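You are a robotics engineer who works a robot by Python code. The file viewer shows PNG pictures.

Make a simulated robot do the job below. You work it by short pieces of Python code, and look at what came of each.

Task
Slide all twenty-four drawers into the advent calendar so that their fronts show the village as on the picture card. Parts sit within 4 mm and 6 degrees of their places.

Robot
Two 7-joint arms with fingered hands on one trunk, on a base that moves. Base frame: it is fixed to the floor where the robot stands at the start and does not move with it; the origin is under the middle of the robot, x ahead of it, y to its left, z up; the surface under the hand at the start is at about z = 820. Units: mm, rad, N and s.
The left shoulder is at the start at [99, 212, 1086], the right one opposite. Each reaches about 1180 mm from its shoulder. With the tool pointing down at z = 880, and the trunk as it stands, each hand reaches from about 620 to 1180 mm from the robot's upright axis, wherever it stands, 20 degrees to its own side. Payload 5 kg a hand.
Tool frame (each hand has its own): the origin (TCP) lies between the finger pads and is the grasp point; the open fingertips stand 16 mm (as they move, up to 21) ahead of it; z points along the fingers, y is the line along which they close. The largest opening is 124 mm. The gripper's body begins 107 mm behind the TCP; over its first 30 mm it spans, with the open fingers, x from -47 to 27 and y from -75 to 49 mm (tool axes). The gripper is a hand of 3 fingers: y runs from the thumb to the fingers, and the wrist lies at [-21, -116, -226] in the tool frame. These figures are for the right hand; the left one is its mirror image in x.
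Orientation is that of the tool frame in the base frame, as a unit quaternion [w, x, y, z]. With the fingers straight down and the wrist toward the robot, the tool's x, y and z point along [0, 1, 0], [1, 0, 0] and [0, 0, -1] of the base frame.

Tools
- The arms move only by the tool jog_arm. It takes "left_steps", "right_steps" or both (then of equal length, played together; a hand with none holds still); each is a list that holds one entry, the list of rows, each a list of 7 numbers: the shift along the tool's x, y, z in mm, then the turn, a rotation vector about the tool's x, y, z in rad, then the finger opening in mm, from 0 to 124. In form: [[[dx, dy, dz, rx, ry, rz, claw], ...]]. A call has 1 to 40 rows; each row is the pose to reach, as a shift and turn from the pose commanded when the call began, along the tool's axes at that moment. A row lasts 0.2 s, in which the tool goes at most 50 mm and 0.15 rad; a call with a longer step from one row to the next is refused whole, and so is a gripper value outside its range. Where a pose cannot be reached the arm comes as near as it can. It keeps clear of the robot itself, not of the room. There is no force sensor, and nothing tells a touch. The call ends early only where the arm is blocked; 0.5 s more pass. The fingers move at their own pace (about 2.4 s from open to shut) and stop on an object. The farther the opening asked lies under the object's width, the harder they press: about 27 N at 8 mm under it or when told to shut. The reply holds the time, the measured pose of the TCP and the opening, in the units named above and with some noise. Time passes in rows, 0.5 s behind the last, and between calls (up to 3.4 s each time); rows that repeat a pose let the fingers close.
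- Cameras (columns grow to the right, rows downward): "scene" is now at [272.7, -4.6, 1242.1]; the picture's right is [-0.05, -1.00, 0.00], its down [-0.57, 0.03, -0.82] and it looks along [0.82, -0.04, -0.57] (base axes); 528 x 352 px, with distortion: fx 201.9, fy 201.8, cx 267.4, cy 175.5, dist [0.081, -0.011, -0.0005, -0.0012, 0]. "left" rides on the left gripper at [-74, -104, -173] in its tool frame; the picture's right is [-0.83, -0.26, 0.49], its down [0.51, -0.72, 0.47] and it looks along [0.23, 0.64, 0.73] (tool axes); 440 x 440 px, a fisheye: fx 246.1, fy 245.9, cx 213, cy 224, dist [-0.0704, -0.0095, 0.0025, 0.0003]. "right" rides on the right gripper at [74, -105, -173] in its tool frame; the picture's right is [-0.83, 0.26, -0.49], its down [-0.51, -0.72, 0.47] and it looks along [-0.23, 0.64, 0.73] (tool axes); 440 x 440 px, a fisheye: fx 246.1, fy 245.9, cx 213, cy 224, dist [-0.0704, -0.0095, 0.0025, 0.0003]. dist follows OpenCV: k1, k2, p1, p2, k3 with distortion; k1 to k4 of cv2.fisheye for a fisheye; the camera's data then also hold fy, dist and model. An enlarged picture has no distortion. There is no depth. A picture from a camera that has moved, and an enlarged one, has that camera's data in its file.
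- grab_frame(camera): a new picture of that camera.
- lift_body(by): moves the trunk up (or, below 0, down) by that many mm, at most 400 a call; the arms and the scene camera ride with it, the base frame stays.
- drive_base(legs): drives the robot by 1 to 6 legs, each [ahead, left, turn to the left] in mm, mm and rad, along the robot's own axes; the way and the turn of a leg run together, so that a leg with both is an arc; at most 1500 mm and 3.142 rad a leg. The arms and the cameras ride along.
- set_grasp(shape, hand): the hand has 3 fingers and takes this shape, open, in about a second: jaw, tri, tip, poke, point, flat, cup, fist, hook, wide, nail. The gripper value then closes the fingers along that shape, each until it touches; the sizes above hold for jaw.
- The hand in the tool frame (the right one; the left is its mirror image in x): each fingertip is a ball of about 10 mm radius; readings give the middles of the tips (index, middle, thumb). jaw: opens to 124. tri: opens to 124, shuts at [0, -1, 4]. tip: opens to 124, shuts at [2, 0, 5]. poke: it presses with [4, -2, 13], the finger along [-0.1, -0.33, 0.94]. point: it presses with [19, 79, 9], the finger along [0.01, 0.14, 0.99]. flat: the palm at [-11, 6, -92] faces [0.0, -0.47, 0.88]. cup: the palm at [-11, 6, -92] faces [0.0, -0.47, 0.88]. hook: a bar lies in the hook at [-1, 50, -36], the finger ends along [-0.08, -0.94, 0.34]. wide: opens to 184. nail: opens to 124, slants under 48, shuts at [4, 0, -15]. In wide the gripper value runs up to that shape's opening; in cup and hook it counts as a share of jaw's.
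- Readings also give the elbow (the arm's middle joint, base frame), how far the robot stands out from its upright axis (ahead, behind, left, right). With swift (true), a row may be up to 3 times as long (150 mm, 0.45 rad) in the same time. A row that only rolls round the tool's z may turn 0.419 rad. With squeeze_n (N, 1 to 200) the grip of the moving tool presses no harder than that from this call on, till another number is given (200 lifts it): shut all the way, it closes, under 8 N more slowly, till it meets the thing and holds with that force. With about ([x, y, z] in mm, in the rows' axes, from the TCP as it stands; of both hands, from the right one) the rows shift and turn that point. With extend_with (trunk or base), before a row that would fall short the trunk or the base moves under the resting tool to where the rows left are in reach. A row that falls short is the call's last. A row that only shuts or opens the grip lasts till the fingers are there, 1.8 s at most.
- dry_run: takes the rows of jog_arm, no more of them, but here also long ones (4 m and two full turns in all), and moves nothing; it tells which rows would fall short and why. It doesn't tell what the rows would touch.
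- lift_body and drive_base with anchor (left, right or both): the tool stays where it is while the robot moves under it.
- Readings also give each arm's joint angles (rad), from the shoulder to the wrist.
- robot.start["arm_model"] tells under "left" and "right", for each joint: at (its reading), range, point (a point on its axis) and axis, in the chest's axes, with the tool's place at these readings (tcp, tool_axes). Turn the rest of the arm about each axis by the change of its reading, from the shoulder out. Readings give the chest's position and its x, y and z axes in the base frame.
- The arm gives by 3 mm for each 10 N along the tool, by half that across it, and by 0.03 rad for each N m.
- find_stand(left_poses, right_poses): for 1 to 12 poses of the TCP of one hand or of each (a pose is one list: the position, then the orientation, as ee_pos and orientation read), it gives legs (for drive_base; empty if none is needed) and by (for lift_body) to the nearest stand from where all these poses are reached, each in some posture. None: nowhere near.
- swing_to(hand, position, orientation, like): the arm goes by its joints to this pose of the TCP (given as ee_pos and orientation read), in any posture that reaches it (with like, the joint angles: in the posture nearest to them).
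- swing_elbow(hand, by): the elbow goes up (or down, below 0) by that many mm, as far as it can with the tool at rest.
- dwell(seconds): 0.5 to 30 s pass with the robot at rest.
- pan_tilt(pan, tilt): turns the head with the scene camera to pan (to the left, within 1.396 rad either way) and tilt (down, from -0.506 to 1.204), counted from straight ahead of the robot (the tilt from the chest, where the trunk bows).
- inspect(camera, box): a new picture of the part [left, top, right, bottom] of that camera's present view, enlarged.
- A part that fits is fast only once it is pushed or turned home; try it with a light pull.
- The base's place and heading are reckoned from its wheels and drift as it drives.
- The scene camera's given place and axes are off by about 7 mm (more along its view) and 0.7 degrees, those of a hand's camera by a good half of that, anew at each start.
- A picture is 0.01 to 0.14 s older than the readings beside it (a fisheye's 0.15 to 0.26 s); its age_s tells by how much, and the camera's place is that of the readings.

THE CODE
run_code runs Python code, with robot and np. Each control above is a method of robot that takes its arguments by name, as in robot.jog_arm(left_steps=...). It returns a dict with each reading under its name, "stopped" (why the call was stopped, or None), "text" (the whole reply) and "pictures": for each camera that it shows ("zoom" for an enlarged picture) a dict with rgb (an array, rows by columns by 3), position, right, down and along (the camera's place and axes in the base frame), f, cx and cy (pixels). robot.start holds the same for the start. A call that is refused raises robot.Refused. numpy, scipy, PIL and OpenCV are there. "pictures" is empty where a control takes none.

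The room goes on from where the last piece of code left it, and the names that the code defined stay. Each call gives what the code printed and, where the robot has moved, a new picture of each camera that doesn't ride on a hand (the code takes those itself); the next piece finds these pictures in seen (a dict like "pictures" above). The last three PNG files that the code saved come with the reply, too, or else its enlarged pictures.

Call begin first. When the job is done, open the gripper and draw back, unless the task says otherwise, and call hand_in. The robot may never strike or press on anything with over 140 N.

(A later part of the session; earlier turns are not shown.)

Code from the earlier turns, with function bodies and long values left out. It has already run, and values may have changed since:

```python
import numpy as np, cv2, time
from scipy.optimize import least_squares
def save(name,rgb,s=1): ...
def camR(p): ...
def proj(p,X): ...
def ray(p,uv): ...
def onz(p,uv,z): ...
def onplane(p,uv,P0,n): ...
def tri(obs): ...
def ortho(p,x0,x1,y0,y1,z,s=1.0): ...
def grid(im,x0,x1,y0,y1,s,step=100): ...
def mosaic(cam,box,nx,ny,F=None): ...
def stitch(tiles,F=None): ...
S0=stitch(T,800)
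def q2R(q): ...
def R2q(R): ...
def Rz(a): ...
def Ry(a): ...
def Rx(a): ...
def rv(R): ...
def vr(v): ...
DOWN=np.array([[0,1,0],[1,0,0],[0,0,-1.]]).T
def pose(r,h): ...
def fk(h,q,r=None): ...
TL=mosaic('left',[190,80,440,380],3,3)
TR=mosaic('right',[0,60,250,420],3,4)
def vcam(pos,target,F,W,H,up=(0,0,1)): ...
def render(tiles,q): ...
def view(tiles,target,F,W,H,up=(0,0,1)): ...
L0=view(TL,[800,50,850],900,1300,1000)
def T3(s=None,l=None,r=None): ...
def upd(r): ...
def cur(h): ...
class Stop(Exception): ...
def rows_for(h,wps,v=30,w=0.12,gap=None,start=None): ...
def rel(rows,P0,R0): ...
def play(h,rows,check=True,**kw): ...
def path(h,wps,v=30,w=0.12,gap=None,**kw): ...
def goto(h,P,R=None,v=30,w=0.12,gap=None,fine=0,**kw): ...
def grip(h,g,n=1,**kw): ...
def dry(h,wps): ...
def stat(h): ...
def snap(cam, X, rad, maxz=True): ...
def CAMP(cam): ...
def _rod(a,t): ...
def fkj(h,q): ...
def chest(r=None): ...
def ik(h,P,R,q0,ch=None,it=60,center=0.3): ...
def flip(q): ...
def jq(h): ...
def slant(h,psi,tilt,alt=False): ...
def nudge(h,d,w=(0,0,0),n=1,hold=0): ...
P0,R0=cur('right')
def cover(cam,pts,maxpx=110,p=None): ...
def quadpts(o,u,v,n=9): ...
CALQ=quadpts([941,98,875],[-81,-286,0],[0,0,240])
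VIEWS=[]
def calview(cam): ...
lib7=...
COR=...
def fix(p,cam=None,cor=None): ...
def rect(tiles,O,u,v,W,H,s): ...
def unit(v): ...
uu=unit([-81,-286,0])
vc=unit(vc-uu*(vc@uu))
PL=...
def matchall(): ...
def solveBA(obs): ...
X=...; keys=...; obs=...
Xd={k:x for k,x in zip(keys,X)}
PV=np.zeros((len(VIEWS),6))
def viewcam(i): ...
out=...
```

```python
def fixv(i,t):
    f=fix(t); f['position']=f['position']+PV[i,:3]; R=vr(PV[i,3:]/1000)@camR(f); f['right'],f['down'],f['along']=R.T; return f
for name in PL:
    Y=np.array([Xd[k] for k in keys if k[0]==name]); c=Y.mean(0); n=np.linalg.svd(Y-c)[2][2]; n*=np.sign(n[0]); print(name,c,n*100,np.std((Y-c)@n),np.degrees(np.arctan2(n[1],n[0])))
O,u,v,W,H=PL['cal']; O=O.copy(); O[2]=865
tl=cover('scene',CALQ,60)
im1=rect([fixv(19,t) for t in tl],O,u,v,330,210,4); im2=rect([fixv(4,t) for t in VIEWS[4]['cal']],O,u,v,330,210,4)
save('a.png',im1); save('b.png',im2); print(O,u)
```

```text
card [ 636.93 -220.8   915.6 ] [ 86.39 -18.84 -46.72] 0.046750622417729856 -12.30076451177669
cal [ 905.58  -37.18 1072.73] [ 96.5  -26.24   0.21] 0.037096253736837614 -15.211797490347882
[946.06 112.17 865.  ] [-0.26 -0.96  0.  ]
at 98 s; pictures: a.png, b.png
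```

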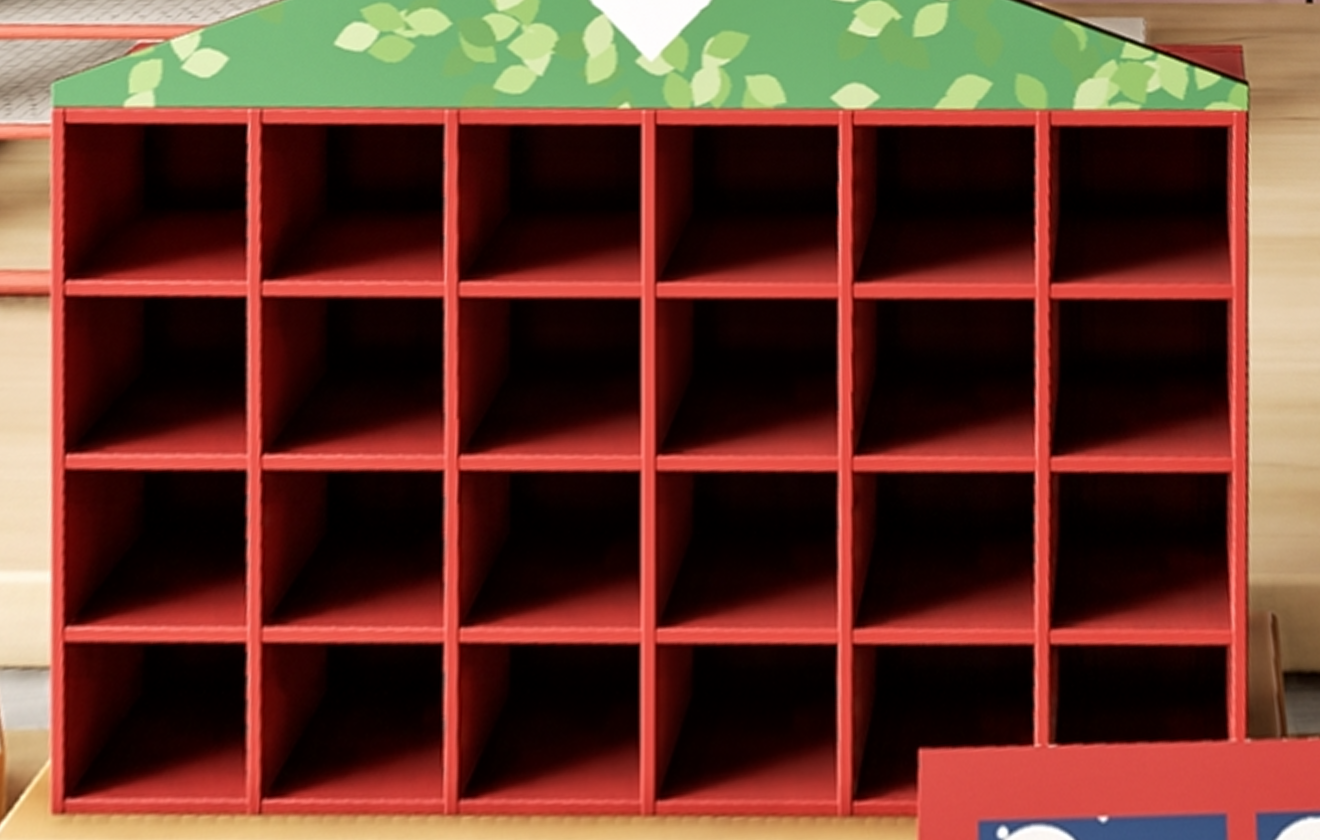

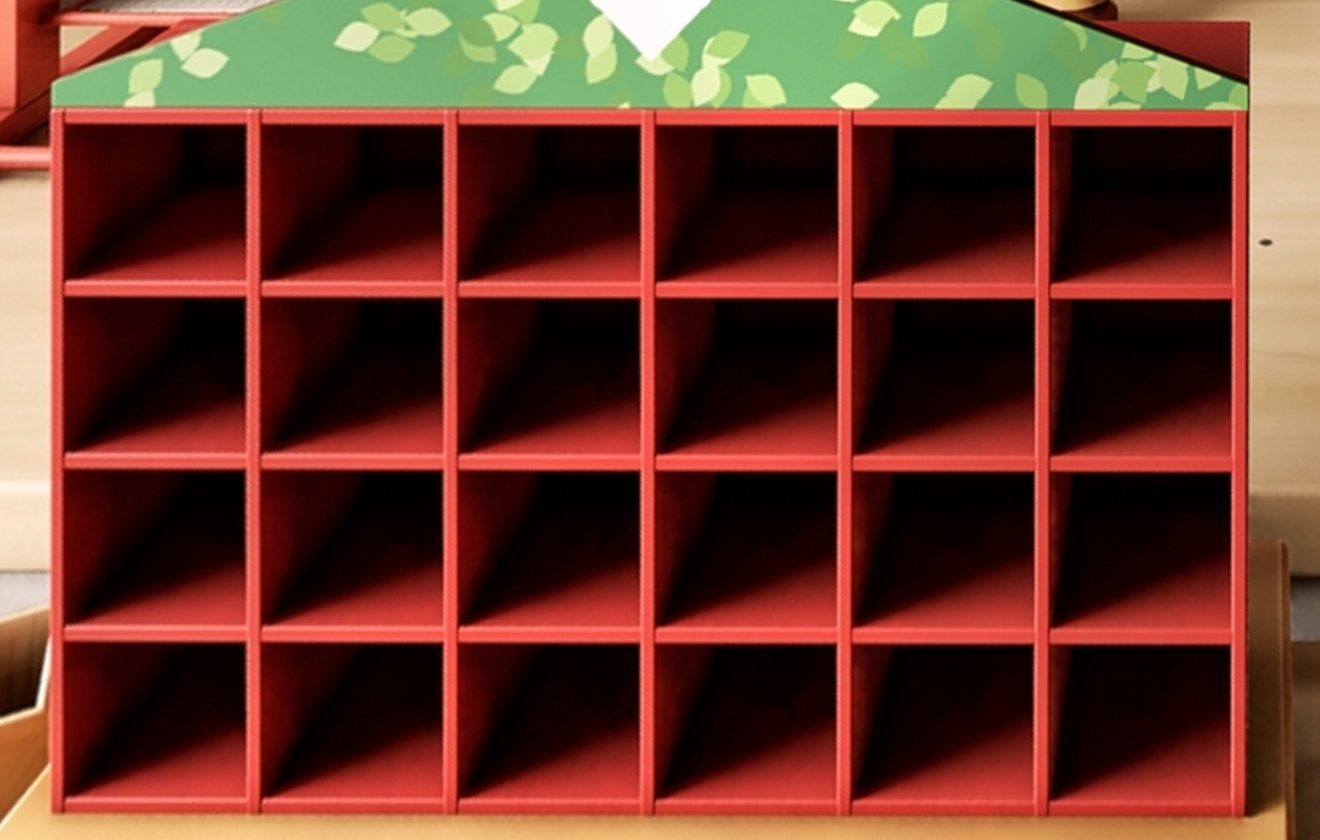

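```python
D4=np.array([568,-83,845.])
goto('right',[620,-250,1110],slant('right',-10,30),v=35)
goto('right',[575,-60,1060],slant('right',-10,20),v=35)
goto('right',[575,-20,960],slant('right',-10,20),v=25); robot.dwell(seconds=0.5); stat('right')
def zs(cam,X,rad):
    t=dict(snap(cam,X,rad)); t['cam']=cam; return fix(t)
zr=zs('right',D4,55); zc=zs('scene',D4,60); zl=zs('left',D4,60)
vr_=view([zr],D4,1900,700,700); vc_=view([zc],D4,3300,700,700); vl_=view([zl],D4,2800,700,700)
save('a.png',np.hstack([vr_['rgb'],vc_['rgb']]))
```

```text
right [575.4 -20.7 959.3] gap 42.6 [[1.4, 30.5, 4.9], [-13.4, -3.8, -57.6], [-0.1, -31.9, 4.1]] q [ 2.15  0.87 -1.32  2.36  1.34 -1.12  0.04] elb [431.0, -557.7, 1098.5]
at 106 s; pictures: scene, a.png
```

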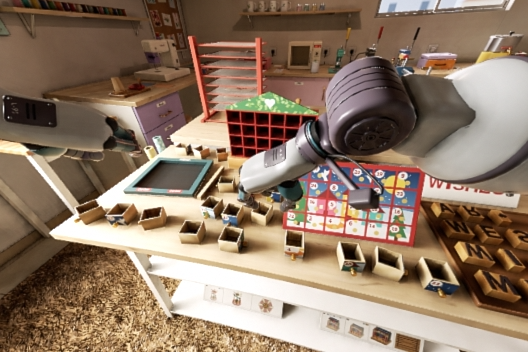

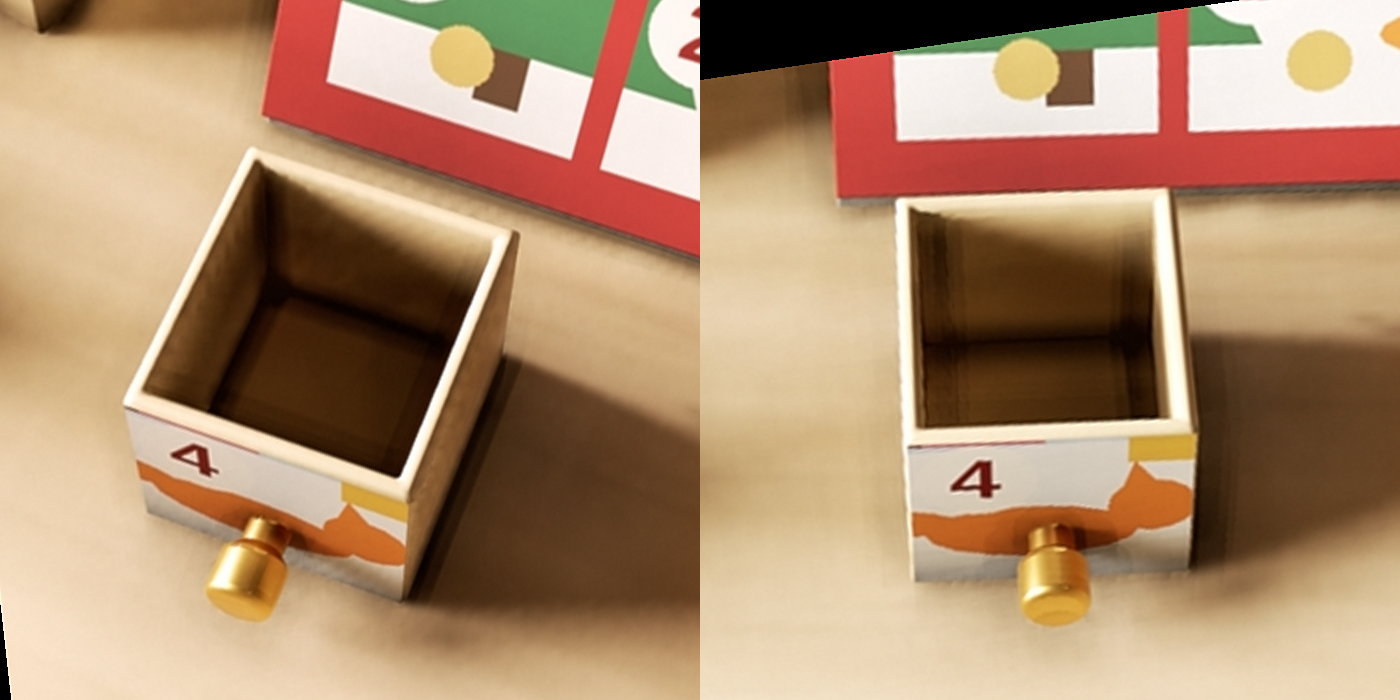

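```python
cr=np.array([(251,147),(519,232),(411,500),(123,404),(147,511),(403,600)],float); cs=np.array([(196,198),(473,188),(497,430),(205,441),(215,581),(490,568)],float)
for a,b in zip(cr,cs): print(*tri([(vr_,a),(vc_,b)]))
print('knob',*tri([(vr_,(238,598)),(vc_,(356,609))]))
def boxpts(x):
    X,Y,Z,psi,W,L,H=x[:7]; p=np.array([[L,W/2,H],[L,-W/2,H],[0,-W/2,H],[0,W/2,H],[0,W/2,0],[0,-W/2,0]]); return p@Rz(psi).T+[X,Y,Z]
def res(x): B=boxpts(x); return np.r_[(proj(vr_,B+x[7:10])-cr).ravel(),(proj(vc_,B)-cs).ravel(),x[7:10]*0.5]
r=least_squares(res,[545,-80,825,-10,43,48,37,0,0,0]); print(r.x,r.fun)
x=r.x; print('knob local',Rz(x[3]).T@(tri([(vr_,(238,598)),(vc_,(356,609))])[0]-x[:3]))
# card foot on table
print(tri([(vr_,(263,116)),(vc_,(138,198))]))
```

```text
[590.95 -64.26 861.37] [0.2, 0.2]
[ 581.34 -106.12  862.39] [0.5, 0.5]
[536.89 -96.82 860.79] [0.6, 0.6]
[544.91 -54.79 861.77] [0.2, 0.2]
[544.98 -54.83 824.77] [0.5, 0.5]
[536.61 -96.77 824.57] [0.8, 0.8]
knob [529.31 -73.02 833.43] [1.0, 1.0]
[542.48 -76.59 821.19 -11.66  43.35  47.22  37.1    0.5    1.53  -0.5 ] [-1.08  0.04 -0.53 -0.1  -0.47  1.35  0.58 -1.79  0.79 -0.75  0.82  1.25  1.    0.49 -0.31 -1.21  0.48 -0.54  0.72  1.57 -1.11 -0.31 -0.92 -0.07  0.25  0.76
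 -0.25]
knob local [-13.62   0.84  12.24]
(array([618.92, -59.68, 830.53]), [0.2, 0.2])
at 106 s; pictures: none, as the robot has not moved
```

```python
goto('right',[575,-20,1080],slant('right',-10,20),v=25)
goto('right',[700,0,1130],slant('right',0,0),v=30); robot.dwell(seconds=0.5)
upd(robot.pan_tilt(pan=-0.2,tilt=0.15))
def toolpose(h,p=None):
    # tool pose from the hand camera's 4-digit axes (finer than the quaternion)
    p=p or CAMP(h); R=camR(p)@MOUNT[h][1].T; return np.array(p['position'])-R@MOUNT[h][0],R
MOUNT={}
for h in('left','right'):
    p=robot.grab_frame(camera=h)['pictures'][h]; P,R=pose(upd(robot.dwell(seconds=0.5)),h); MOUNT[h]=(R.T@(p['position']-P),R.T@camR(p)); print(MOUNT[h])
def toolrect(h,ax,a0,a1,z0,z1,s=2.5,off=0):
    P,R=cur(h); u=R[:,ax]; o=R[:,1-ax]*off
    tl=[fix(t) for t in cover('scene',quadpts(P+o+u*a0+R[:,2]*z1,u*(a1-a0),-R[:,2]*(z1-z0)),110)]
    im=rect(tl,P+o+u*a0+R[:,2]*z1,u,-R[:,2],a1-a0,z1-z0,s)
    for a in range(-300,301,20):
        c=int((a-a0)*s); cv2.line(im,(c,0),(c,im.shape[0]),(0,255,0) if a%100==0 else (90,90,255),1); cv2.putText(im,str(a),(c+1,10),0,0.35,(255,255,0),1)
        c=int((a-z0)*s); cv2.line(im,(0,c),(im.shape[1],c),(0,255,0) if a%100==0 else (90,90,255),1); cv2.putText(im,str(a),(0,c-2),0,0.35,(255,255,0),1)
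    print('cam in tool',R.T@(tl[0]['position']-P)); return im
a=toolrect('right',1,-240,110,-320,30)
goto('right',[720,-10,1170],Ry(-10)@DOWN,v=30); robot.dwell(seconds=0.5)
b=toolrect('right',0,-110,130,-320,30)
save('a.png',np.hstack([a,b]))
```

```text
(array([ -74.74, -105.73, -173.4 ]), array([[-0.83,  0.51,  0.23],
       [-0.26, -0.72,  0.64],
       [ 0.49,  0.47,  0.73]]))
(array([  75.82, -106.4 , -173.95]), array([[-0.83, -0.51, -0.23],
       [ 0.26, -0.72,  0.64],
       [-0.49,  0.47,  0.73]]))
cam in tool [ 431.29  -16.11 -169.77]
cam in tool [ -11.22 -418.06 -204.53]
at 116 s; pictures: scene, a.png
```

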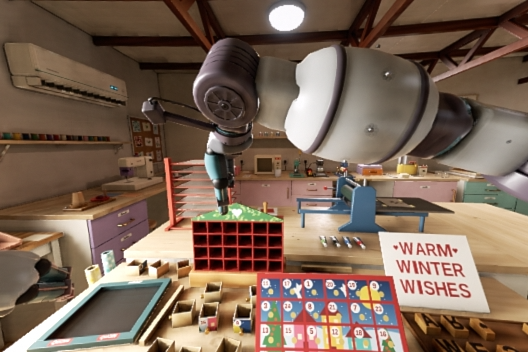

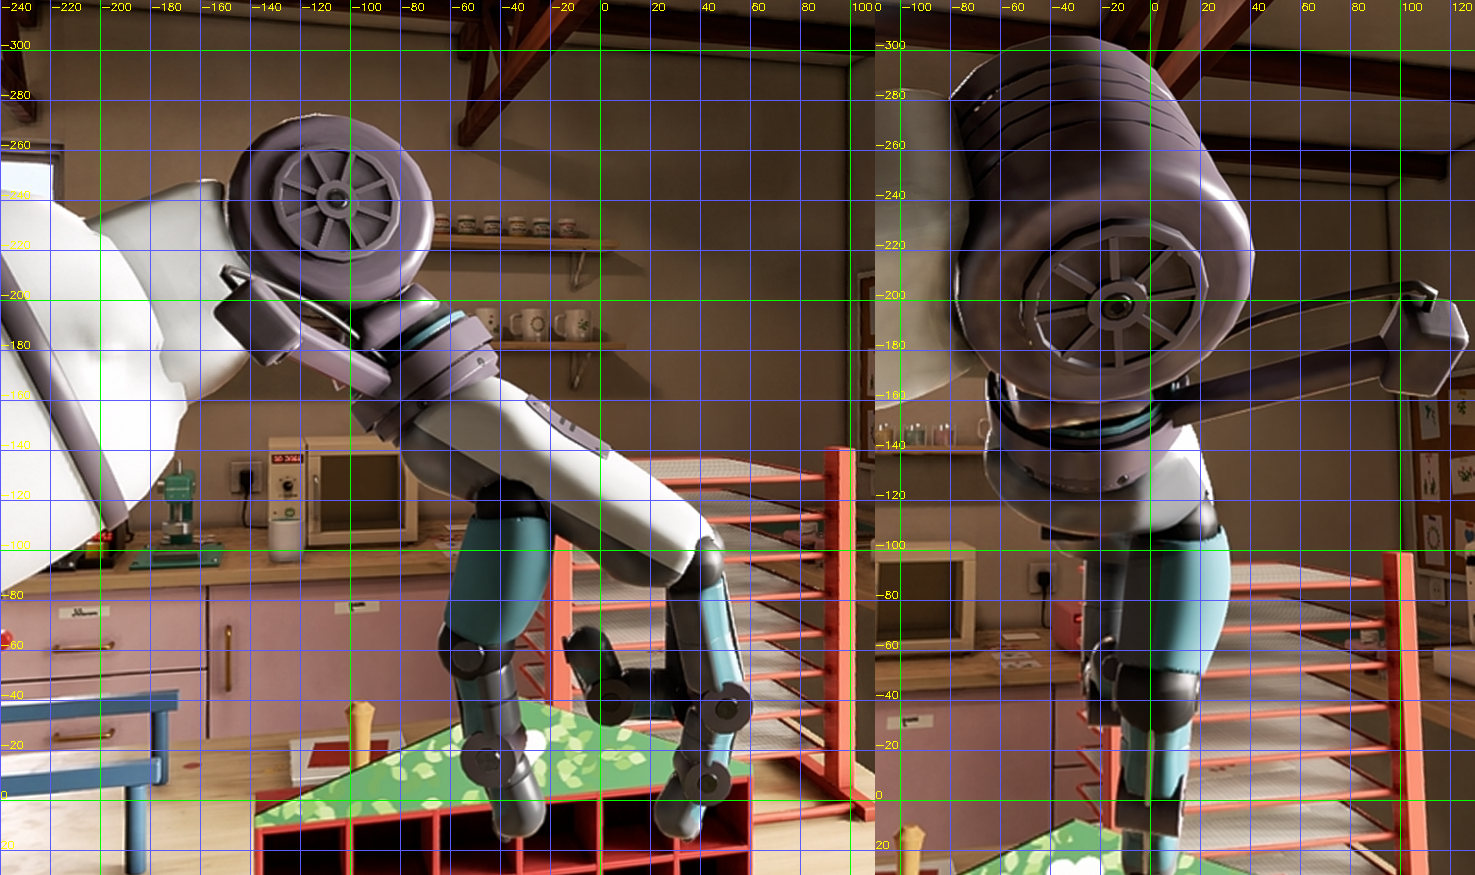

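```python
goto('right',[700,-330,1170],Rz(10)@Ry(-5)@DOWN,v=35); goto('left',[640,330,1150],slant('left',10,30),v=35)
upd(robot.pan_tilt(pan=0.1,tilt=0.7)); robot.dwell(seconds=0.5)
ZT=822.5; ZR=ZT+37.1
TS=[fix(t) for t in cover('scene',quadpts([640,480,ZR],[460,-100,0],[-200,-870,0],25),85)]
TRt=[fix(t) for t in cover('right',quadpts([720,0,ZR],[180,0,0],[0,-480,0],15),70)]
def topo(tl,x0,x1,y0,y1,z,s): return rect(tl,[x0,y1,z],np.array([0,-1.,0]),np.array([1.,0,0]),y1-y0,x1-x0,s)
a=topo(TS,420,1150,-420,520,ZR,1.6); save('a.png',grid(a,420,1150,-420,520,1.6,50))
b=topo(TRt,650,950,-520,50,ZR,2.2); save('b.png',grid(b,650,950,-520,50,2.2,50))
```

```text
at 121 s; pictures: scene, a.png, b.png
```

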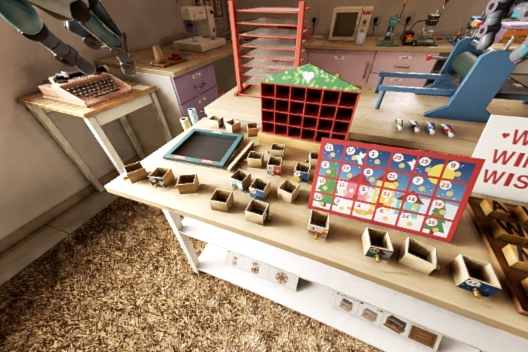

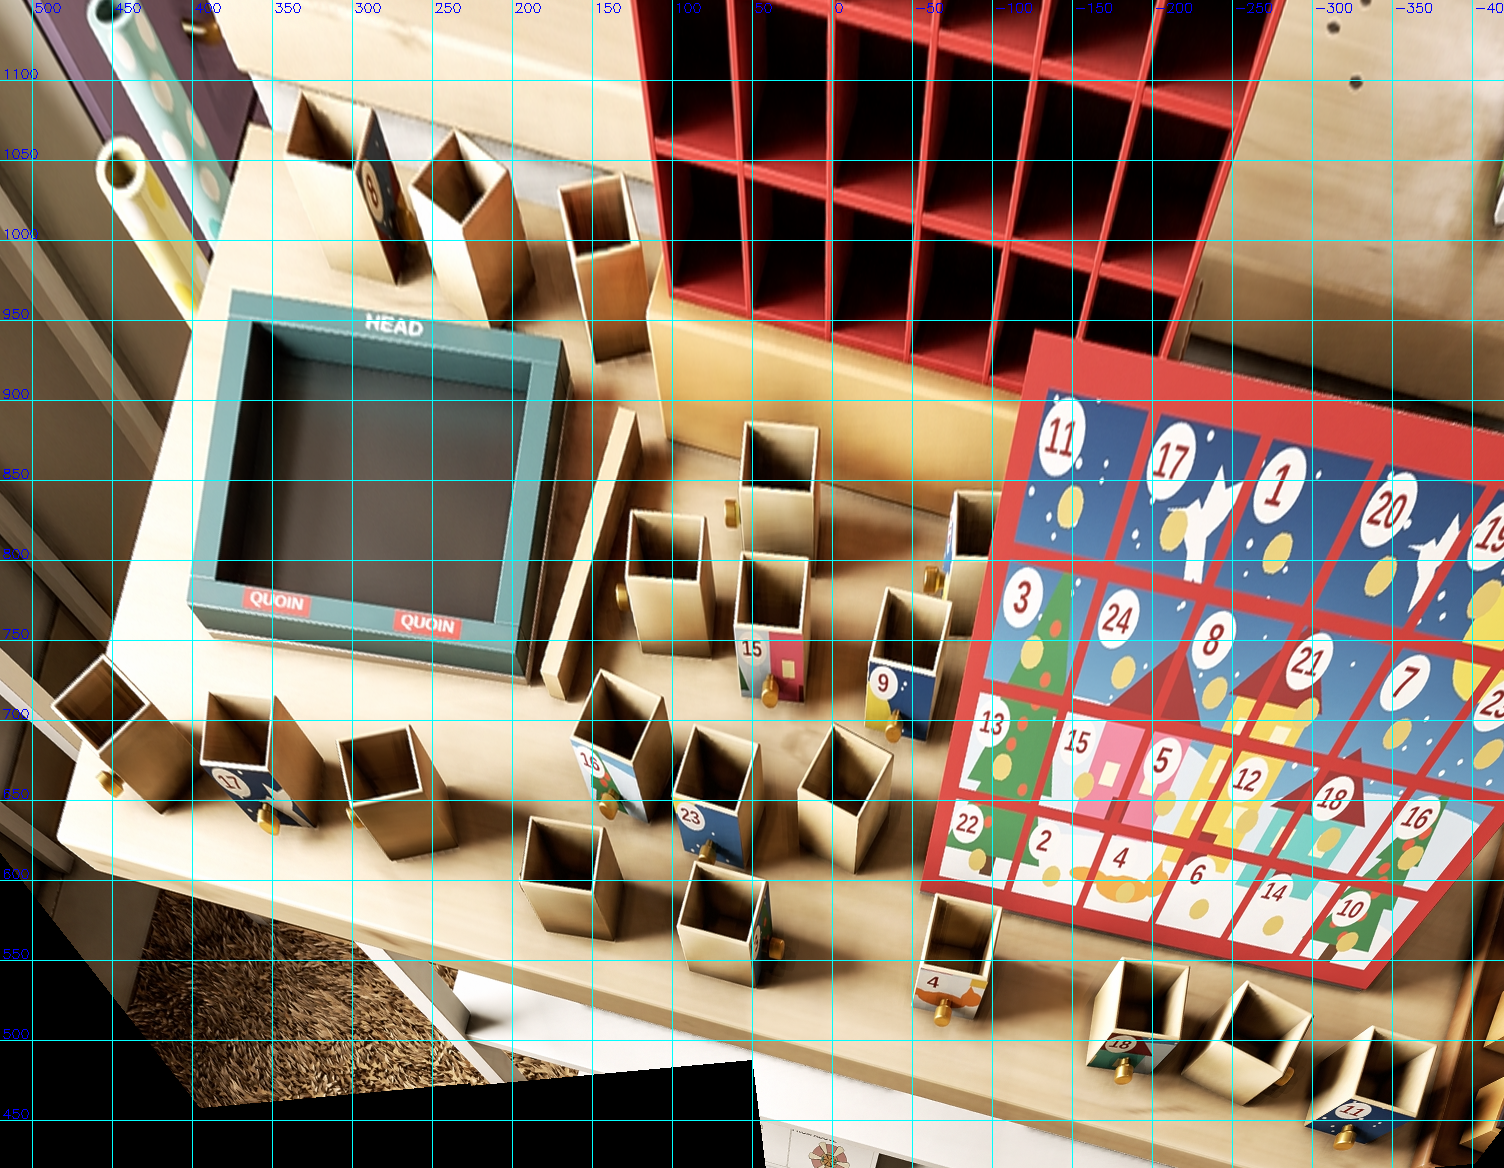

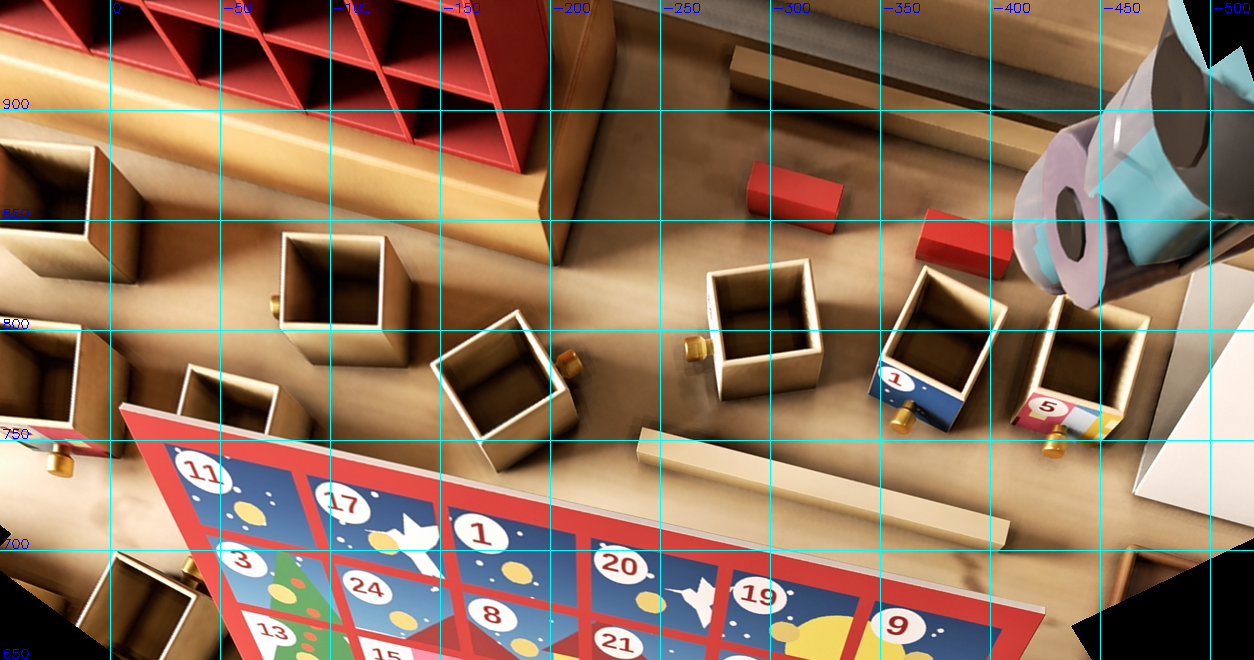

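```python
lib8 = r'''
from scipy.ndimage import map_coordinates, gaussian_filter1d
DW,DL,DH,DT=43.3,47.2,37.1,2.6
def T4(P,R): T=np.eye(4); T[:3,:3]=R; T[:3,3]=P; return T
def ap(T,X): return np.asarray(X,float)@T[:3,:3].T+T[:3,3]
def inv(T): return T4(-T[:3,:3].T@T[:3,3],T[:3,:3].T)
def segdist(O,X,A,B):
    # distance between sight segments O->X (N) and the segment AB, and the parameter along the sight line
    d1=X-O; d2=B-A; r=O-A; a=(d1*d1).sum(1); e=max(d2@d2,1e-9); f=d2@r; c=d1@r; b=d1@d2
    den=np.maximum(a*e-b*b,1e-9); s=np.clip((b*f-c*e)/den,0,1); t=np.clip((b*s+f)/e,0,1); s=np.clip((b*t-c)/a,0,1)
    return np.linalg.norm(O+d1*s[:,None]-(A+t[:,None]*d2),axis=1)
def hitbox(O,X,T,lo,hi,back=0.0):
    Ti=inv(T); o=ap(Ti,O); d=ap(Ti,X)-o; d=np.where(np.abs(d)<1e-9,1e-9,d)
    t1=(np.array(lo)-o)/d; t2=(np.array(hi)-o)/d; tn=np.minimum(t1,t2).max(1); tf=np.maximum(t1,t2).min(1)
    return (tn<tf)&(tf>0)&(tn<1-back/np.linalg.norm(d,axis=1))
def handcaps(h,gap=None,tips=None):
    s=1 if h=='right' else -1
    if tips is None:
        it=np.array([1.4*s,gap/2+9.3,4.9]); tt=np.array([0,-gap/2-10.6,4.0])
    else: it=np.array(tips[0],float); tt=np.array(tips[2],float)
    di=it[1]-30.5; dt=tt[1]+31.9
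    p=lambda x,y,z: np.array([x*s,y,z],float)
    dip=p(3,42+0.85*di,-7); pip=p(6,49+0.6*di,-37); mcp=p(8,39,-95)
    ip=p(2,-43+0.85*dt,-15); tm=p(3,-49+0.5*dt,-57); cm=p(10,-38,-108)
    return [(it,it,10),(dip,dip,11.5),(dip,pip,10.5),(pip,pip,12),(pip,mcp,11.5),(tt,tt,10),(tt,ip,10.5),(ip,ip,13.5),(ip,tm,13.5),(tm,tm,16),(tm*0.65+cm*0.35,cm,21),
      (p(-17,39,-95),p(-15,35,-40),11.5),(p(-15,35,-40),p(-14,4,-39),11.5),(p(-14,4,-39),p(-13,-4,-58),10.5),
      (p(5,25,-103),p(0,-55,-148),21),(p(-17,25,-103),p(-35,-55,-148),21),(p(-21,-68,-162),p(-21,-80,-178),37),(p(-21,-116,-226),p(-21,-116,-226),64),
      (p(80,-112,-185),p(80,-112,-185),25),(p(0,-85,-170),p(80,-112,-185),13)]
def worldcaps(h,P,R,gap=None,tips=None): return [(P+R@a,P+R@b,r) for a,b,r in handcaps(h,gap,tips)]
def drawer_edges(camlocal,step=2.0,dims=None):
    W,L,H,t=dims or (DW,DL,DH,DT); w=W/2; E=[]
    def add(a,b,side,wt,kind):
        a=np.array(a,float); b=np.array(b,float); n=np.linalg.norm(b-a); u=(b-a)/n
        k=18
        for s in np.linspace(2.5,n-2.5,k): E.append(np.r_[a+u*s,u,side,wt,kind])
    c=camlocal; vis=dict(f=c[0]<-5,b=c[0]>L+5,l=c[1]>w+5,r=c[1]<-w-5)
    add((t,w-t,H),(L-t,w-t,H),(0,1,0),1,0); add((t,-w+t,H),(L-t,-w+t,H),(0,-1,0),1,0); add((t,w-t,H),(t,-w+t,H),(-1,0,0),1,0); add((L-t,w-t,H),(L-t,-w+t,H),(1,0,0),1,0)
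    Z=(0,0,0)
    add((0,w,H),(L,w,H),(0,-1,0),1,1); add((0,-w,H),(L,-w,H),(0,1,0),1,1); add((0,w,H),(0,-w,H),(1,0,0),1,1); add((L,w,H),(L,-w,H),(-1,0,0),1,1)
    if vis['f']: add((0,w,0),(0,-w,0),Z,1,2)
    if vis['b']: add((L,w,0),(L,-w,0),Z,1,2)
    if vis['l']: add((0,w,0),(L,w,0),Z,1,2)
    if vis['r']: add((0,-w,0),(L,-w,0),Z,1,2)
    for x,fx in((0,'f'),(L,'b')):
        for y,fy in((w,'l'),(-w,'r')):
            if vis[fx] or vis[fy]: add((x,y,0),(x,y,H),Z,1,3)
    return np.array(E)
def besttile(tiles,X):
    best=np.full(len(X),-1); sc=np.full(len(X),3.0)
    for i,t in enumerate(tiles):
        h,w=t['rgb'].shape[:2]; uv=proj(t,X); m=np.minimum(np.minimum(uv[:,0],w-1-uv[:,0]),np.minimum(uv[:,1],h-1-uv[:,1]))
        k=m>sc; best[k]=i; sc[k]=m[k]
    return best
def search(tiles,X,U,S,rng,chan='rgb',sig=0.25):
    # edge search across the projected edge; gives points on the found edge's sight lines, normals and strengths
    O=np.array(tiles[0]['position']); D=X-O; D/=np.linalg.norm(D,axis=1,keepdims=True)
    N=np.cross(D,U); N/=np.maximum(np.linalg.norm(N,axis=1,keepdims=True),1e-9)
    sg=(N*S).sum(1); N=N*np.where(sg<0,-1,1)[:,None]; signed=np.abs(sg)>0.15
    ds=0.1; ss=np.arange(-rng-0.8,rng+0.8001,ds); prof=np.zeros((len(X),len(ss),3)); bt=besttile(tiles,X); ok=bt>=0
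    for i,t in enumerate(tiles):
        k=np.where(bt==i)[0]
        if len(k)==0: continue
        for a in(-0.7,0,0.7):
            uv=proj(t,X[k,None]+N[k,None]*ss[None,:,None]+a*U[k,None]).astype(np.float32)
            prof[k]+=cv2.remap(t['rgb'].astype(np.float32),uv[...,0],uv[...,1],cv2.INTER_LINEAR,borderMode=cv2.BORDER_REPLICATE)/3
    if chan=='red':
        f=prof[...,0]-0.8*np.maximum(np.abs(prof[...,1]-0.3*prof[...,0]),np.abs(prof[...,2]-0.3*prof[...,0])); g=gaussian_filter1d(f,sig/ds,axis=1,order=1)/ds
    else:
        G=gaussian_filter1d(prof,sig/ds,axis=1,order=1)/ds; mag=np.sqrt((G**2).mean(2)); g=np.where(signed[:,None],mag*np.where(G.mean(2)>0,1,0.35),mag)
    pk=np.zeros_like(g,bool); pk[:,1:-1]=(g[:,1:-1]>=g[:,:-2])&(g[:,1:-1]>g[:,2:]); pk&=(np.abs(ss)<=rng)[None]
    sc=np.where(pk,np.sqrt(np.maximum(g,0))*np.exp(-0.5*(ss/(rng*0.8))**2)[None],0); j=np.clip(sc.argmax(1),1,len(ss)-2); r=np.arange(len(X))
    a,b,c=g[r,j-1],g[r,j],g[r,j+1]; off=ss[j]+ds*np.clip(0.5*(a-c)/np.minimum(a-2*b+c,-1e-6),-1,1)
    wt=np.where(ok&(sc.max(1)>0),np.clip((b-6)/30,0,1),0)
    Y=X+N*off[:,None]; N2=np.cross(Y-O,U); N2/=np.maximum(np.linalg.norm(N2,axis=1,keepdims=True),1e-9); N2*=np.sign((N2*N).sum(1))[:,None]
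    return Y,N2,wt,off
CEN=np.array([DL/2,0,DH/2])
def dpose(T0,x): return T0@T4(CEN+x[:3],vr(np.radians(x[3:6])))@T4(-CEN,np.eye(3))
def fit_drawer(views,T0,sig,ranges=(3,2,1.2,0.8),caps=(),boxes=(),x0=None,esig=0.25):
    x=np.zeros(6) if x0 is None else np.array(x0,float); sig=np.array(sig,float)
    for rng in ranges:
        T=dpose(T0,x); A=[]; tot=0
        for tiles in views:
            O=np.array(tiles[0]['position']); E=drawer_edges(ap(inv(T),O)); X=ap(T,E[:,:3]); k=np.ones(len(X),bool)
            for a,b,r in list(caps)+[(ap(T,[-5,0,13.5]),ap(T,[-11,0,13.5]),6.0)]: k&=segdist(O,X,a,b)>r+1
            for B,lo,hi in boxes: k&=~hitbox(O,X,B,lo,hi)
            E=E[k]; X=X[k]
            if len(X)==0: continue
            Y,N,wt,off=search(tiles,X,E[:,3:6]@T[:3,:3].T,E[:,6:9]@T[:3,:3].T,rng,sig=max(esig,rng*0.15)); A.append((E,Y,N,wt))
        E,Y,N,wt=[np.concatenate(z) for z in zip(*A)]
        def res(x): return np.r_[((ap(dpose(T0,x),E[:,:3])-Y)*N).sum(1)*np.sqrt(wt),x/sig*0.5]
        r=least_squares(res,x,loss='cauchy',f_scale=max(0.25,rng*0.25)); x=r.x
        if rng==ranges[-1]:
            e=((ap(dpose(T0,x),E[:,:3])-Y)*N).sum(1)
    good=(wt>0.15)&(np.abs(e)<0.45)
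    return dpose(T0,x),dict(x=x,n=len(E),good=float(good.mean()),score=float((wt*np.exp(-0.5*(e/0.3)**2)).sum()),e=e,E=E,wt=wt,Y=Y,N=N)
def ontable(x,y,psi): return T4([x,y,ZT],Rz(psi))
def xyp(T): return np.array([T[0,3],T[1,3],np.degrees(np.arctan2(T[1,0],T[0,0]))])
def draw_drawer(v,T,col=(0,255,0),im=None):
    im=v['rgb'] if im is None else im; E=drawer_edges(ap(inv(T),v['position'])); 
    for p in proj(v,ap(T,E[E[:,10]>0,:3])): cv2.circle(im,(int(round(p[0])),int(round(p[1]))),1,col,-1)
    p=proj(v,ap(T,[[0,0,13.5],[-15,0,13.5]])).round().astype(int); cv2.line(im,tuple(map(int,p[0])),tuple(map(int,p[1])),(0,0,255),1)
DLO,DHI=(0,-DW/2,0),(DL,DW/2,DH)
'''
open('lib8.py','w').write(lib8); exec(lib8)
# corners: the first two are the front edge
ca=dict(A=[(52,705),(98,752),(107,656),(150,705)],B=[(268,769),(202,762),(210,694),(275,697)],C=[(338,740),(348,806),(410,727),(420,792)],D=[(532,817),(520,882),(603,822),(593,889)],
E=[(767,880),(752,942),(693,862),(679,926)],F=[(631,765),(571,737),(602,671),(663,699)],G=[(738,812),(676,795),(696,727),(759,744)],H=[(834,726),(893,760),(857,820),(798,788)],
I=[(935,672),(870,659),(887,588),(951,602)],J=[(802,632),(736,626),(742,553),(810,558)],K=[(632,511),(627,577),(705,515),(701,582)],L=[(745,422),(740,487),(819,427),(814,494)],
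M=[(374,110),(358,170),(302,90),(287,152)],N=[(457,131),(510,168),(463,223),(411,186)],O=[(559,185),(624,173),(640,243),(574,255)],P=[(985,980),(918,965),(934,893),(1002,908)],
Q=[(1180,1040),(1113,1030),(1124,959),(1190,966)],R=[(1312,1017),(1278,1076),(1247,982),(1214,1040)],S=[(1411,1118),(1347,1096),(1374,1027),(1436,1048)])
cb=dict(T=[(283,233),(279,325),(386,237),(381,328)],U=[(518,311),(568,393),(480,447),(430,366)],V=[(707,272),(720,366),(810,259),(823,351)],W=[(962,398),(880,356),(927,267),(1007,306)],X=[(1122,414),(1034,390),(1061,295),(1150,316)])
DR={}
for dd,(x1,y1,s) in((ca,(1150,520,1.6)),(cb,(950,50,2.2))):
    for k,c in dd.items():
        c=np.array(c,float); w=np.stack([x1-c[:,1]/s,y1-c[:,0]/s],1); d=w[2:].mean(0)-w[:2].mean(0); psi=np.degrees(np.arctan2(d[1],d[0])); f=w.mean(0)-unit(d)*DL/2
        DR[k]=ontable(f[0],f[1],psi)
ims=[]
for k in DR:
    tl=TS if k in ca else TRt
    T,i=fit_drawer([tl],DR[k],[5,5,0.02,0.02,0.02,5],boxes=[(DR[j],DLO,DHI) for j in DR if j!=k]); DR[k]=T
    print(k,xyp(T),i['x'][[0,1,5]],i['n'],round(i['good'],2))
    c=ap(T,CEN); v=view(tl,c,np.linalg.norm(c-tl[0]['position'])*2.8,230,230); draw_drawer(v,T); cv2.putText(v['rgb'],k,(3,18),0,0.7,(0,0,255),2); ims.append(v['rgb'])
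save('a.png',np.vstack([np.hstack(ims[i:i+6]) for i in range(0,24,6)]))
```

```text
A [693.36 474.72 -45.87] [-0.95  1.    2.23] 195 0.87
B [670.66 374.24  -6.3 ] [ 0.58  0.94 -0.19] 226 0.6
C [667.01 305.94 -78.35] [0.42 0.62 1.03] 234 0.68
D [619.02 192.12 -98.77] [ 0.1  -1.76 -4.01] 234 0.78
E [579.09  46.37  74.38] [ 0.68  0.66 -2.6 ] 227 0.79
F [680.17 144.65 -24.25] [0.21 0.57 1.27] 226 0.73
G [646.56  80.01 -17.47] [-0.34  1.16 -0.7 ] 227 0.78
H [687.93 -19.49 151.38] [-0.43 -0.55  1.93] 234 0.68
I [732.86 -43.51 -13.54] [-0.33  0.11 -0.37] 228 0.68
J [756.63  40.31  -5.7 ] [ 0.19  0.8  -0.26] 228 0.72
K [810.09 127.85 -95.15] [-0.72 -0.66 -1.65] 234 0.78
L [866.01  56.75 -95.61] [-0.42 -0.39 -0.97] 212 0.8
M [1060.89  292.06   74.54] [ 0.85  1.53 -0.58] 225 0.46
N [1057.32  219.8   141.82] [ 1.78 -1.16  2.03] 234 0.56
O [1037.19  151.97 -165.57] [ 1.74 -1.03  1.94] 234 0.66
P [541.56 -75.42 -12.14] [ 0.07 -0.54  0.77] 227 0.86
Q [ 502.46 -196.19   -7.05] [-0.01  0.77  1.19] 227 0.73
R [ 496.78 -290.77   62.66] [-0.23 -0.8   1.49] 234 0.67
S [ 457.78 -344.5   -15.77] [ 0.93 -0.62  4.74] 226 0.76
T [823.01 -77.67 -92.27] [ 0.24 -0.3  -0.31] 234 0.78
U [ 791.62 -196.31  122.59] [-0.35 -1.3   0.82] 234 0.71
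V [ 804.83 -273.69  -82.06] [-0.68 -0.    0.2 ] 228 0.77
W [ 777.68 -368.44  -26.12] [-0.42  0.09  0.83] 192 0.76
X [ 766.54 -439.31  -15.63] [-0.1   0.58  0.27] 228 0.54
at 121 s; pictures: a.png
```

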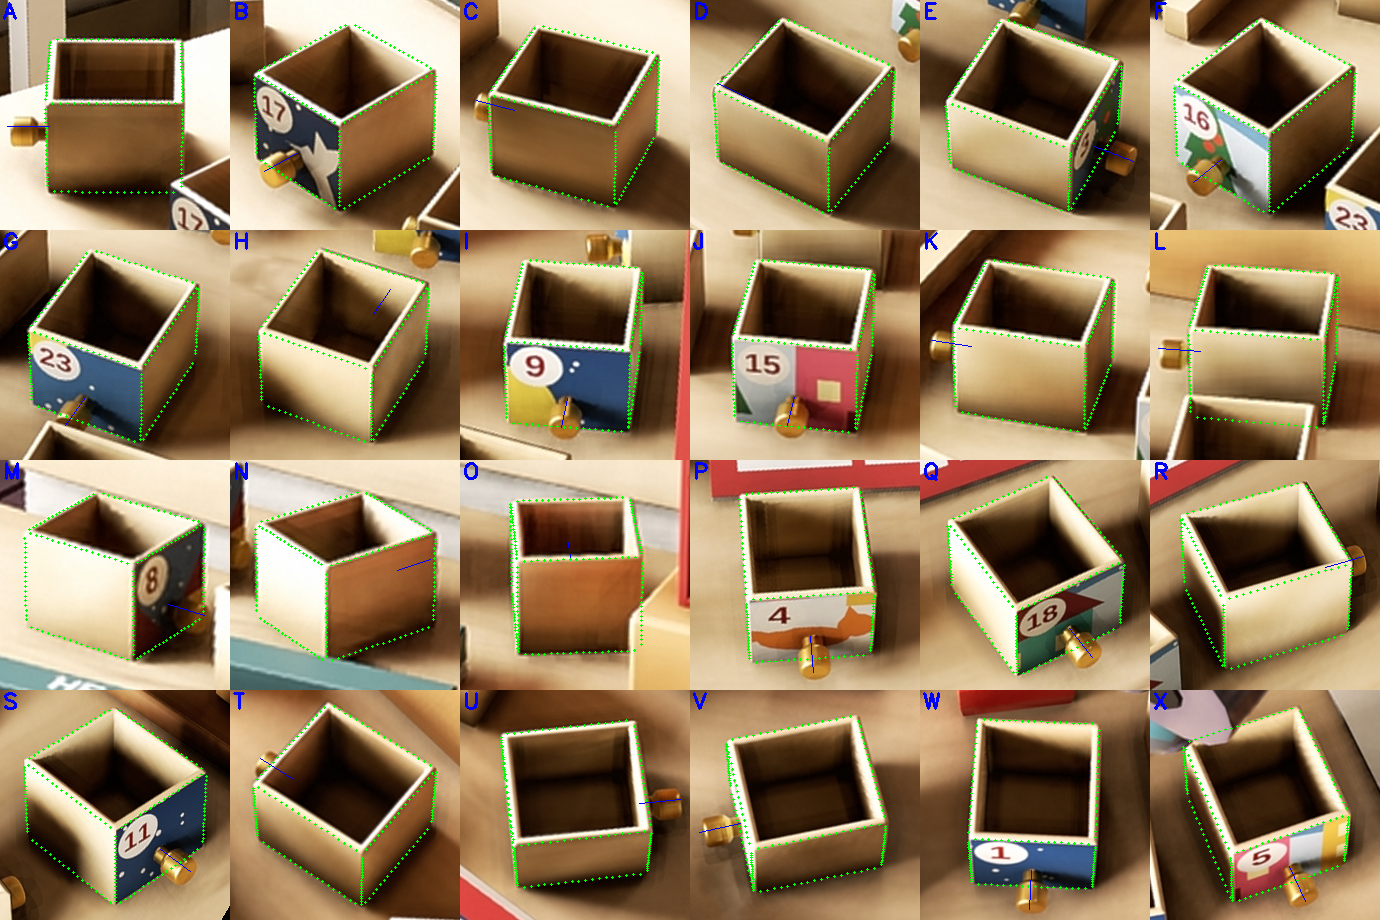

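```python
def fx(tl,cam): return [fix(dict(t,cam=cam)) for t in tl]
def refix(v,tl,cam):
    f=fix(tl[0],cam); dR=camR(f)@camR(tl[0]).T; q=dict(v); q['position']=f['position']; q['right'],q['down'],q['along']=(dR@camR(v)).T; return q
S1=refix(S0,[robot.start['pictures']['scene']],'scene'); L1=refix(L0,TL,'left'); R1=refix(R0,TR,'right')
def T3(s=None,l=None,r=None):
    o=[(p,u) for p,u in((S1,s),(L1,l),(R1,r)) if u is not None]; X,e=tri(o); return X,e
for n,a in dict(TL=((670,118),(440,137),(452,80)),backTR=(None,(964,5),(912,217)),plinthBL=((682,354),(490,402),(487,342)),plinthBR=(None,(919,334),(801,528)),apex=((850,46),None,(634,53)),
  cardTL=((922,310),(962,413),(542,493)),cardBL=((897,595),(935,679),(479,747)),chaseBR=((621,322),(382,386),(441,281)),chaseFR=((543,456),(437,654),(272,433)),chaseBL=((410,313),(61,464),(266,204)),
  strip1=((658,346),(458,409),(461,325)),strip2=((563,465),(477,655),(283,456)),backtab=((457,229),None,(357,96)),rackfoot=((580,168),(115,88),(520,40)),rackfoot2=(None,(482,45),(745,130)),red1=(None,(1022,245),(975,543))).items(): print(n,*T3(*a))
print('card support foot',onz(L1,(870,518),ZT))
O,u,v,W,H=PL['card']; n=np.cross(u,v)
print('card',[onplane(S1,p,O,n) for p in((922,310),(1460,350),(1405,657),(897,595))])
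F=onz(TRt[0],proj(TRt[0],[726.4,-465.5,ZR]),ZT); print('sign foot',F, 'top',onplane(S1,(1449,205),F,n), onz(S1,(1443,468),ZT),onz(S1,(1689,497),ZT))
print('tray',onz(S1,(1628,868),ZT+15),onz(S1,(1440,500),ZT+15))
print('table',onz(S1,(22,596),ZT),onz(S1,(457,265),ZT),onz(S1,(1689,893),ZT))
print('plinth back',onz(R1,(888,402),871.5),onz(R1,(806,505),871.5),onz(R1,(475,297),871.5))
```

```text
Traceback (most recent call last):
  File "code26", line 5, in <module>
    S1=refix(S0,[robot.start['pictures']['scene']],'scene'); L1=refix(L0,TL,'left'); R1=refix(R0,TR,'right')
                                                                                        ~~~~~^^^^^^^^^^^^^^^
  File "code26", line 4, in refix
    f=fix(tl[0],cam); dR=camR(f)@camR(tl[0]).T; q=dict(v); q['position']=f['position']; q['right'],q['down'],q['along']=(dR@camR(v)).T; return q
                                                  ~~~~^^^
ValueError: dictionary update sequence element #0 has length 3; 2 is required
at 121 s; pictures: none, as the robot has not moved
```

```python
R1=refix(vcam(TR[0]['position'],[800,-100,880],800,1300,1000),TR,'right')
def T3(s=None,l=None,r=None):
    o=[(p,u) for p,u in((S1,s),(L1,l),(R1,r)) if u is not None]; X,e=tri(o); return X,e
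for n,a in dict(TL=((670,118),(440,137),(452,80)),backTR=(None,(964,5),(912,217)),plinthBL=((682,354),(490,402),(487,342)),plinthBR=(None,(919,334),(801,528)),apex=((850,46),None,(634,53)),
  cardTL=((922,310),(962,413),(542,493)),cardBL=((897,595),(935,679),(479,747)),chaseBR=((621,322),(382,386),(441,281)),chaseFR=((543,456),(437,654),(272,433)),chaseBL=((410,313),(61,464),(266,204)),
  strip1=((658,346),(458,409),(461,325)),strip2=((563,465),(477,655),(283,456)),backtab=((457,229),None,(357,96)),rackfoot=((580,168),(115,88),(520,40)),rackfoot2=(None,(482,45),(745,130)),red1=(None,(1022,245),(975,543))).items(): print(n,*T3(*a))
print('card support foot',onz(L1,(870,518),ZT))
O,u,v,W,H=PL['card']; n=np.cross(u,v)
print('card',[onplane(S1,p,O,n) for p in((922,310),(1460,350),(1405,657),(897,595))])
F=onz(TRt[0],proj(TRt[0],[726.4,-465.5,ZR]),ZT); print('sign foot',F, 'top',onplane(S1,(1449,205),F,n), onz(S1,(1443,468),ZT),onz(S1,(1689,497),ZT))
print('tray',onz(S1,(1628,868),ZT+15),onz(S1,(1440,500),ZT+15))
print('table',onz(S1,(22,596),ZT),onz(S1,(457,265),ZT),onz(S1,(1689,893),ZT))
print('plinth back',onz(R1,(888,402),871.5),onz(R1,(806,505),871.5),onz(R1,(475,297),871.5))
```

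```text
TL [ 943.77   98.66 1045.89] [0.4, 0.6, 0.8]
backTR [ 915.38 -202.25 1045.59] [0.5, 0.5]
plinthBL [936.8  113.15 819.98] [1.4, 0.3, 1.5]
plinthBR [ 848.19 -195.16  829.79] [1.3, 1.3]
apex [ 902.36  -46.89 1107.76] [0.1, 0.1]
cardTL [710.97 -79.99 990.35] [0.3, 1.2, 1.0]
cardBL [623.73 -60.54 823.57] [0.2, 0.2, 0.4]
chaseBR [973.09 177.44 836.86] [2.1, 2.3, 0.8]
chaseFR [772.72 208.61 830.99] [2.8, 3.6, 0.8]
chaseBL [1005.89  395.44  836.79] [1.3, 0.8, 1.7]
strip1 [935.15 135.86 831.13] [1.3, 1.7, 0.8]
strip2 [759.4  187.74 831.31] [2.0, 1.6, 1.8]
backtab [1173.45  397.52  857.64] [0.8, 0.8]
rackfoot [1321.94  281.22  872.49] [2.3, 3.4, 1.8]
rackfoot2 [1251.05   -8.56  866.25] [4.6, 4.6]
red1 [ 881.4  -311.04  834.84] [0.2, 0.2]
card support foot [735.67 -83.89 822.5 ]
card [array([708.67, -79.79, 991.4 ]), array([ 642.37, -383.57,  991.48]), array([ 556.56, -364.58,  824.86]), array([622.77, -60.57, 824.51])]
sign foot [ 738.93 -480.17  822.5 ] top [ 829.93 -504.29 1000.8 ] [ 727.99 -508.7   822.5 ] [ 684.66 -671.22  822.5 ]
tray [ 428.14 -383.82  837.5 ] [ 677.22 -464.44  837.5 ]
table [657.21 525.24 822.5 ] [1148.39  398.4   822.5 ] [ 421.73 -417.34  822.5 ]
plinth back [ 951.7 -224.   871.5] [ 840.01 -195.03  871.5 ] [933.22 111.74 871.5 ]
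at 121 s; pictures: none, as the robot has not moved
```

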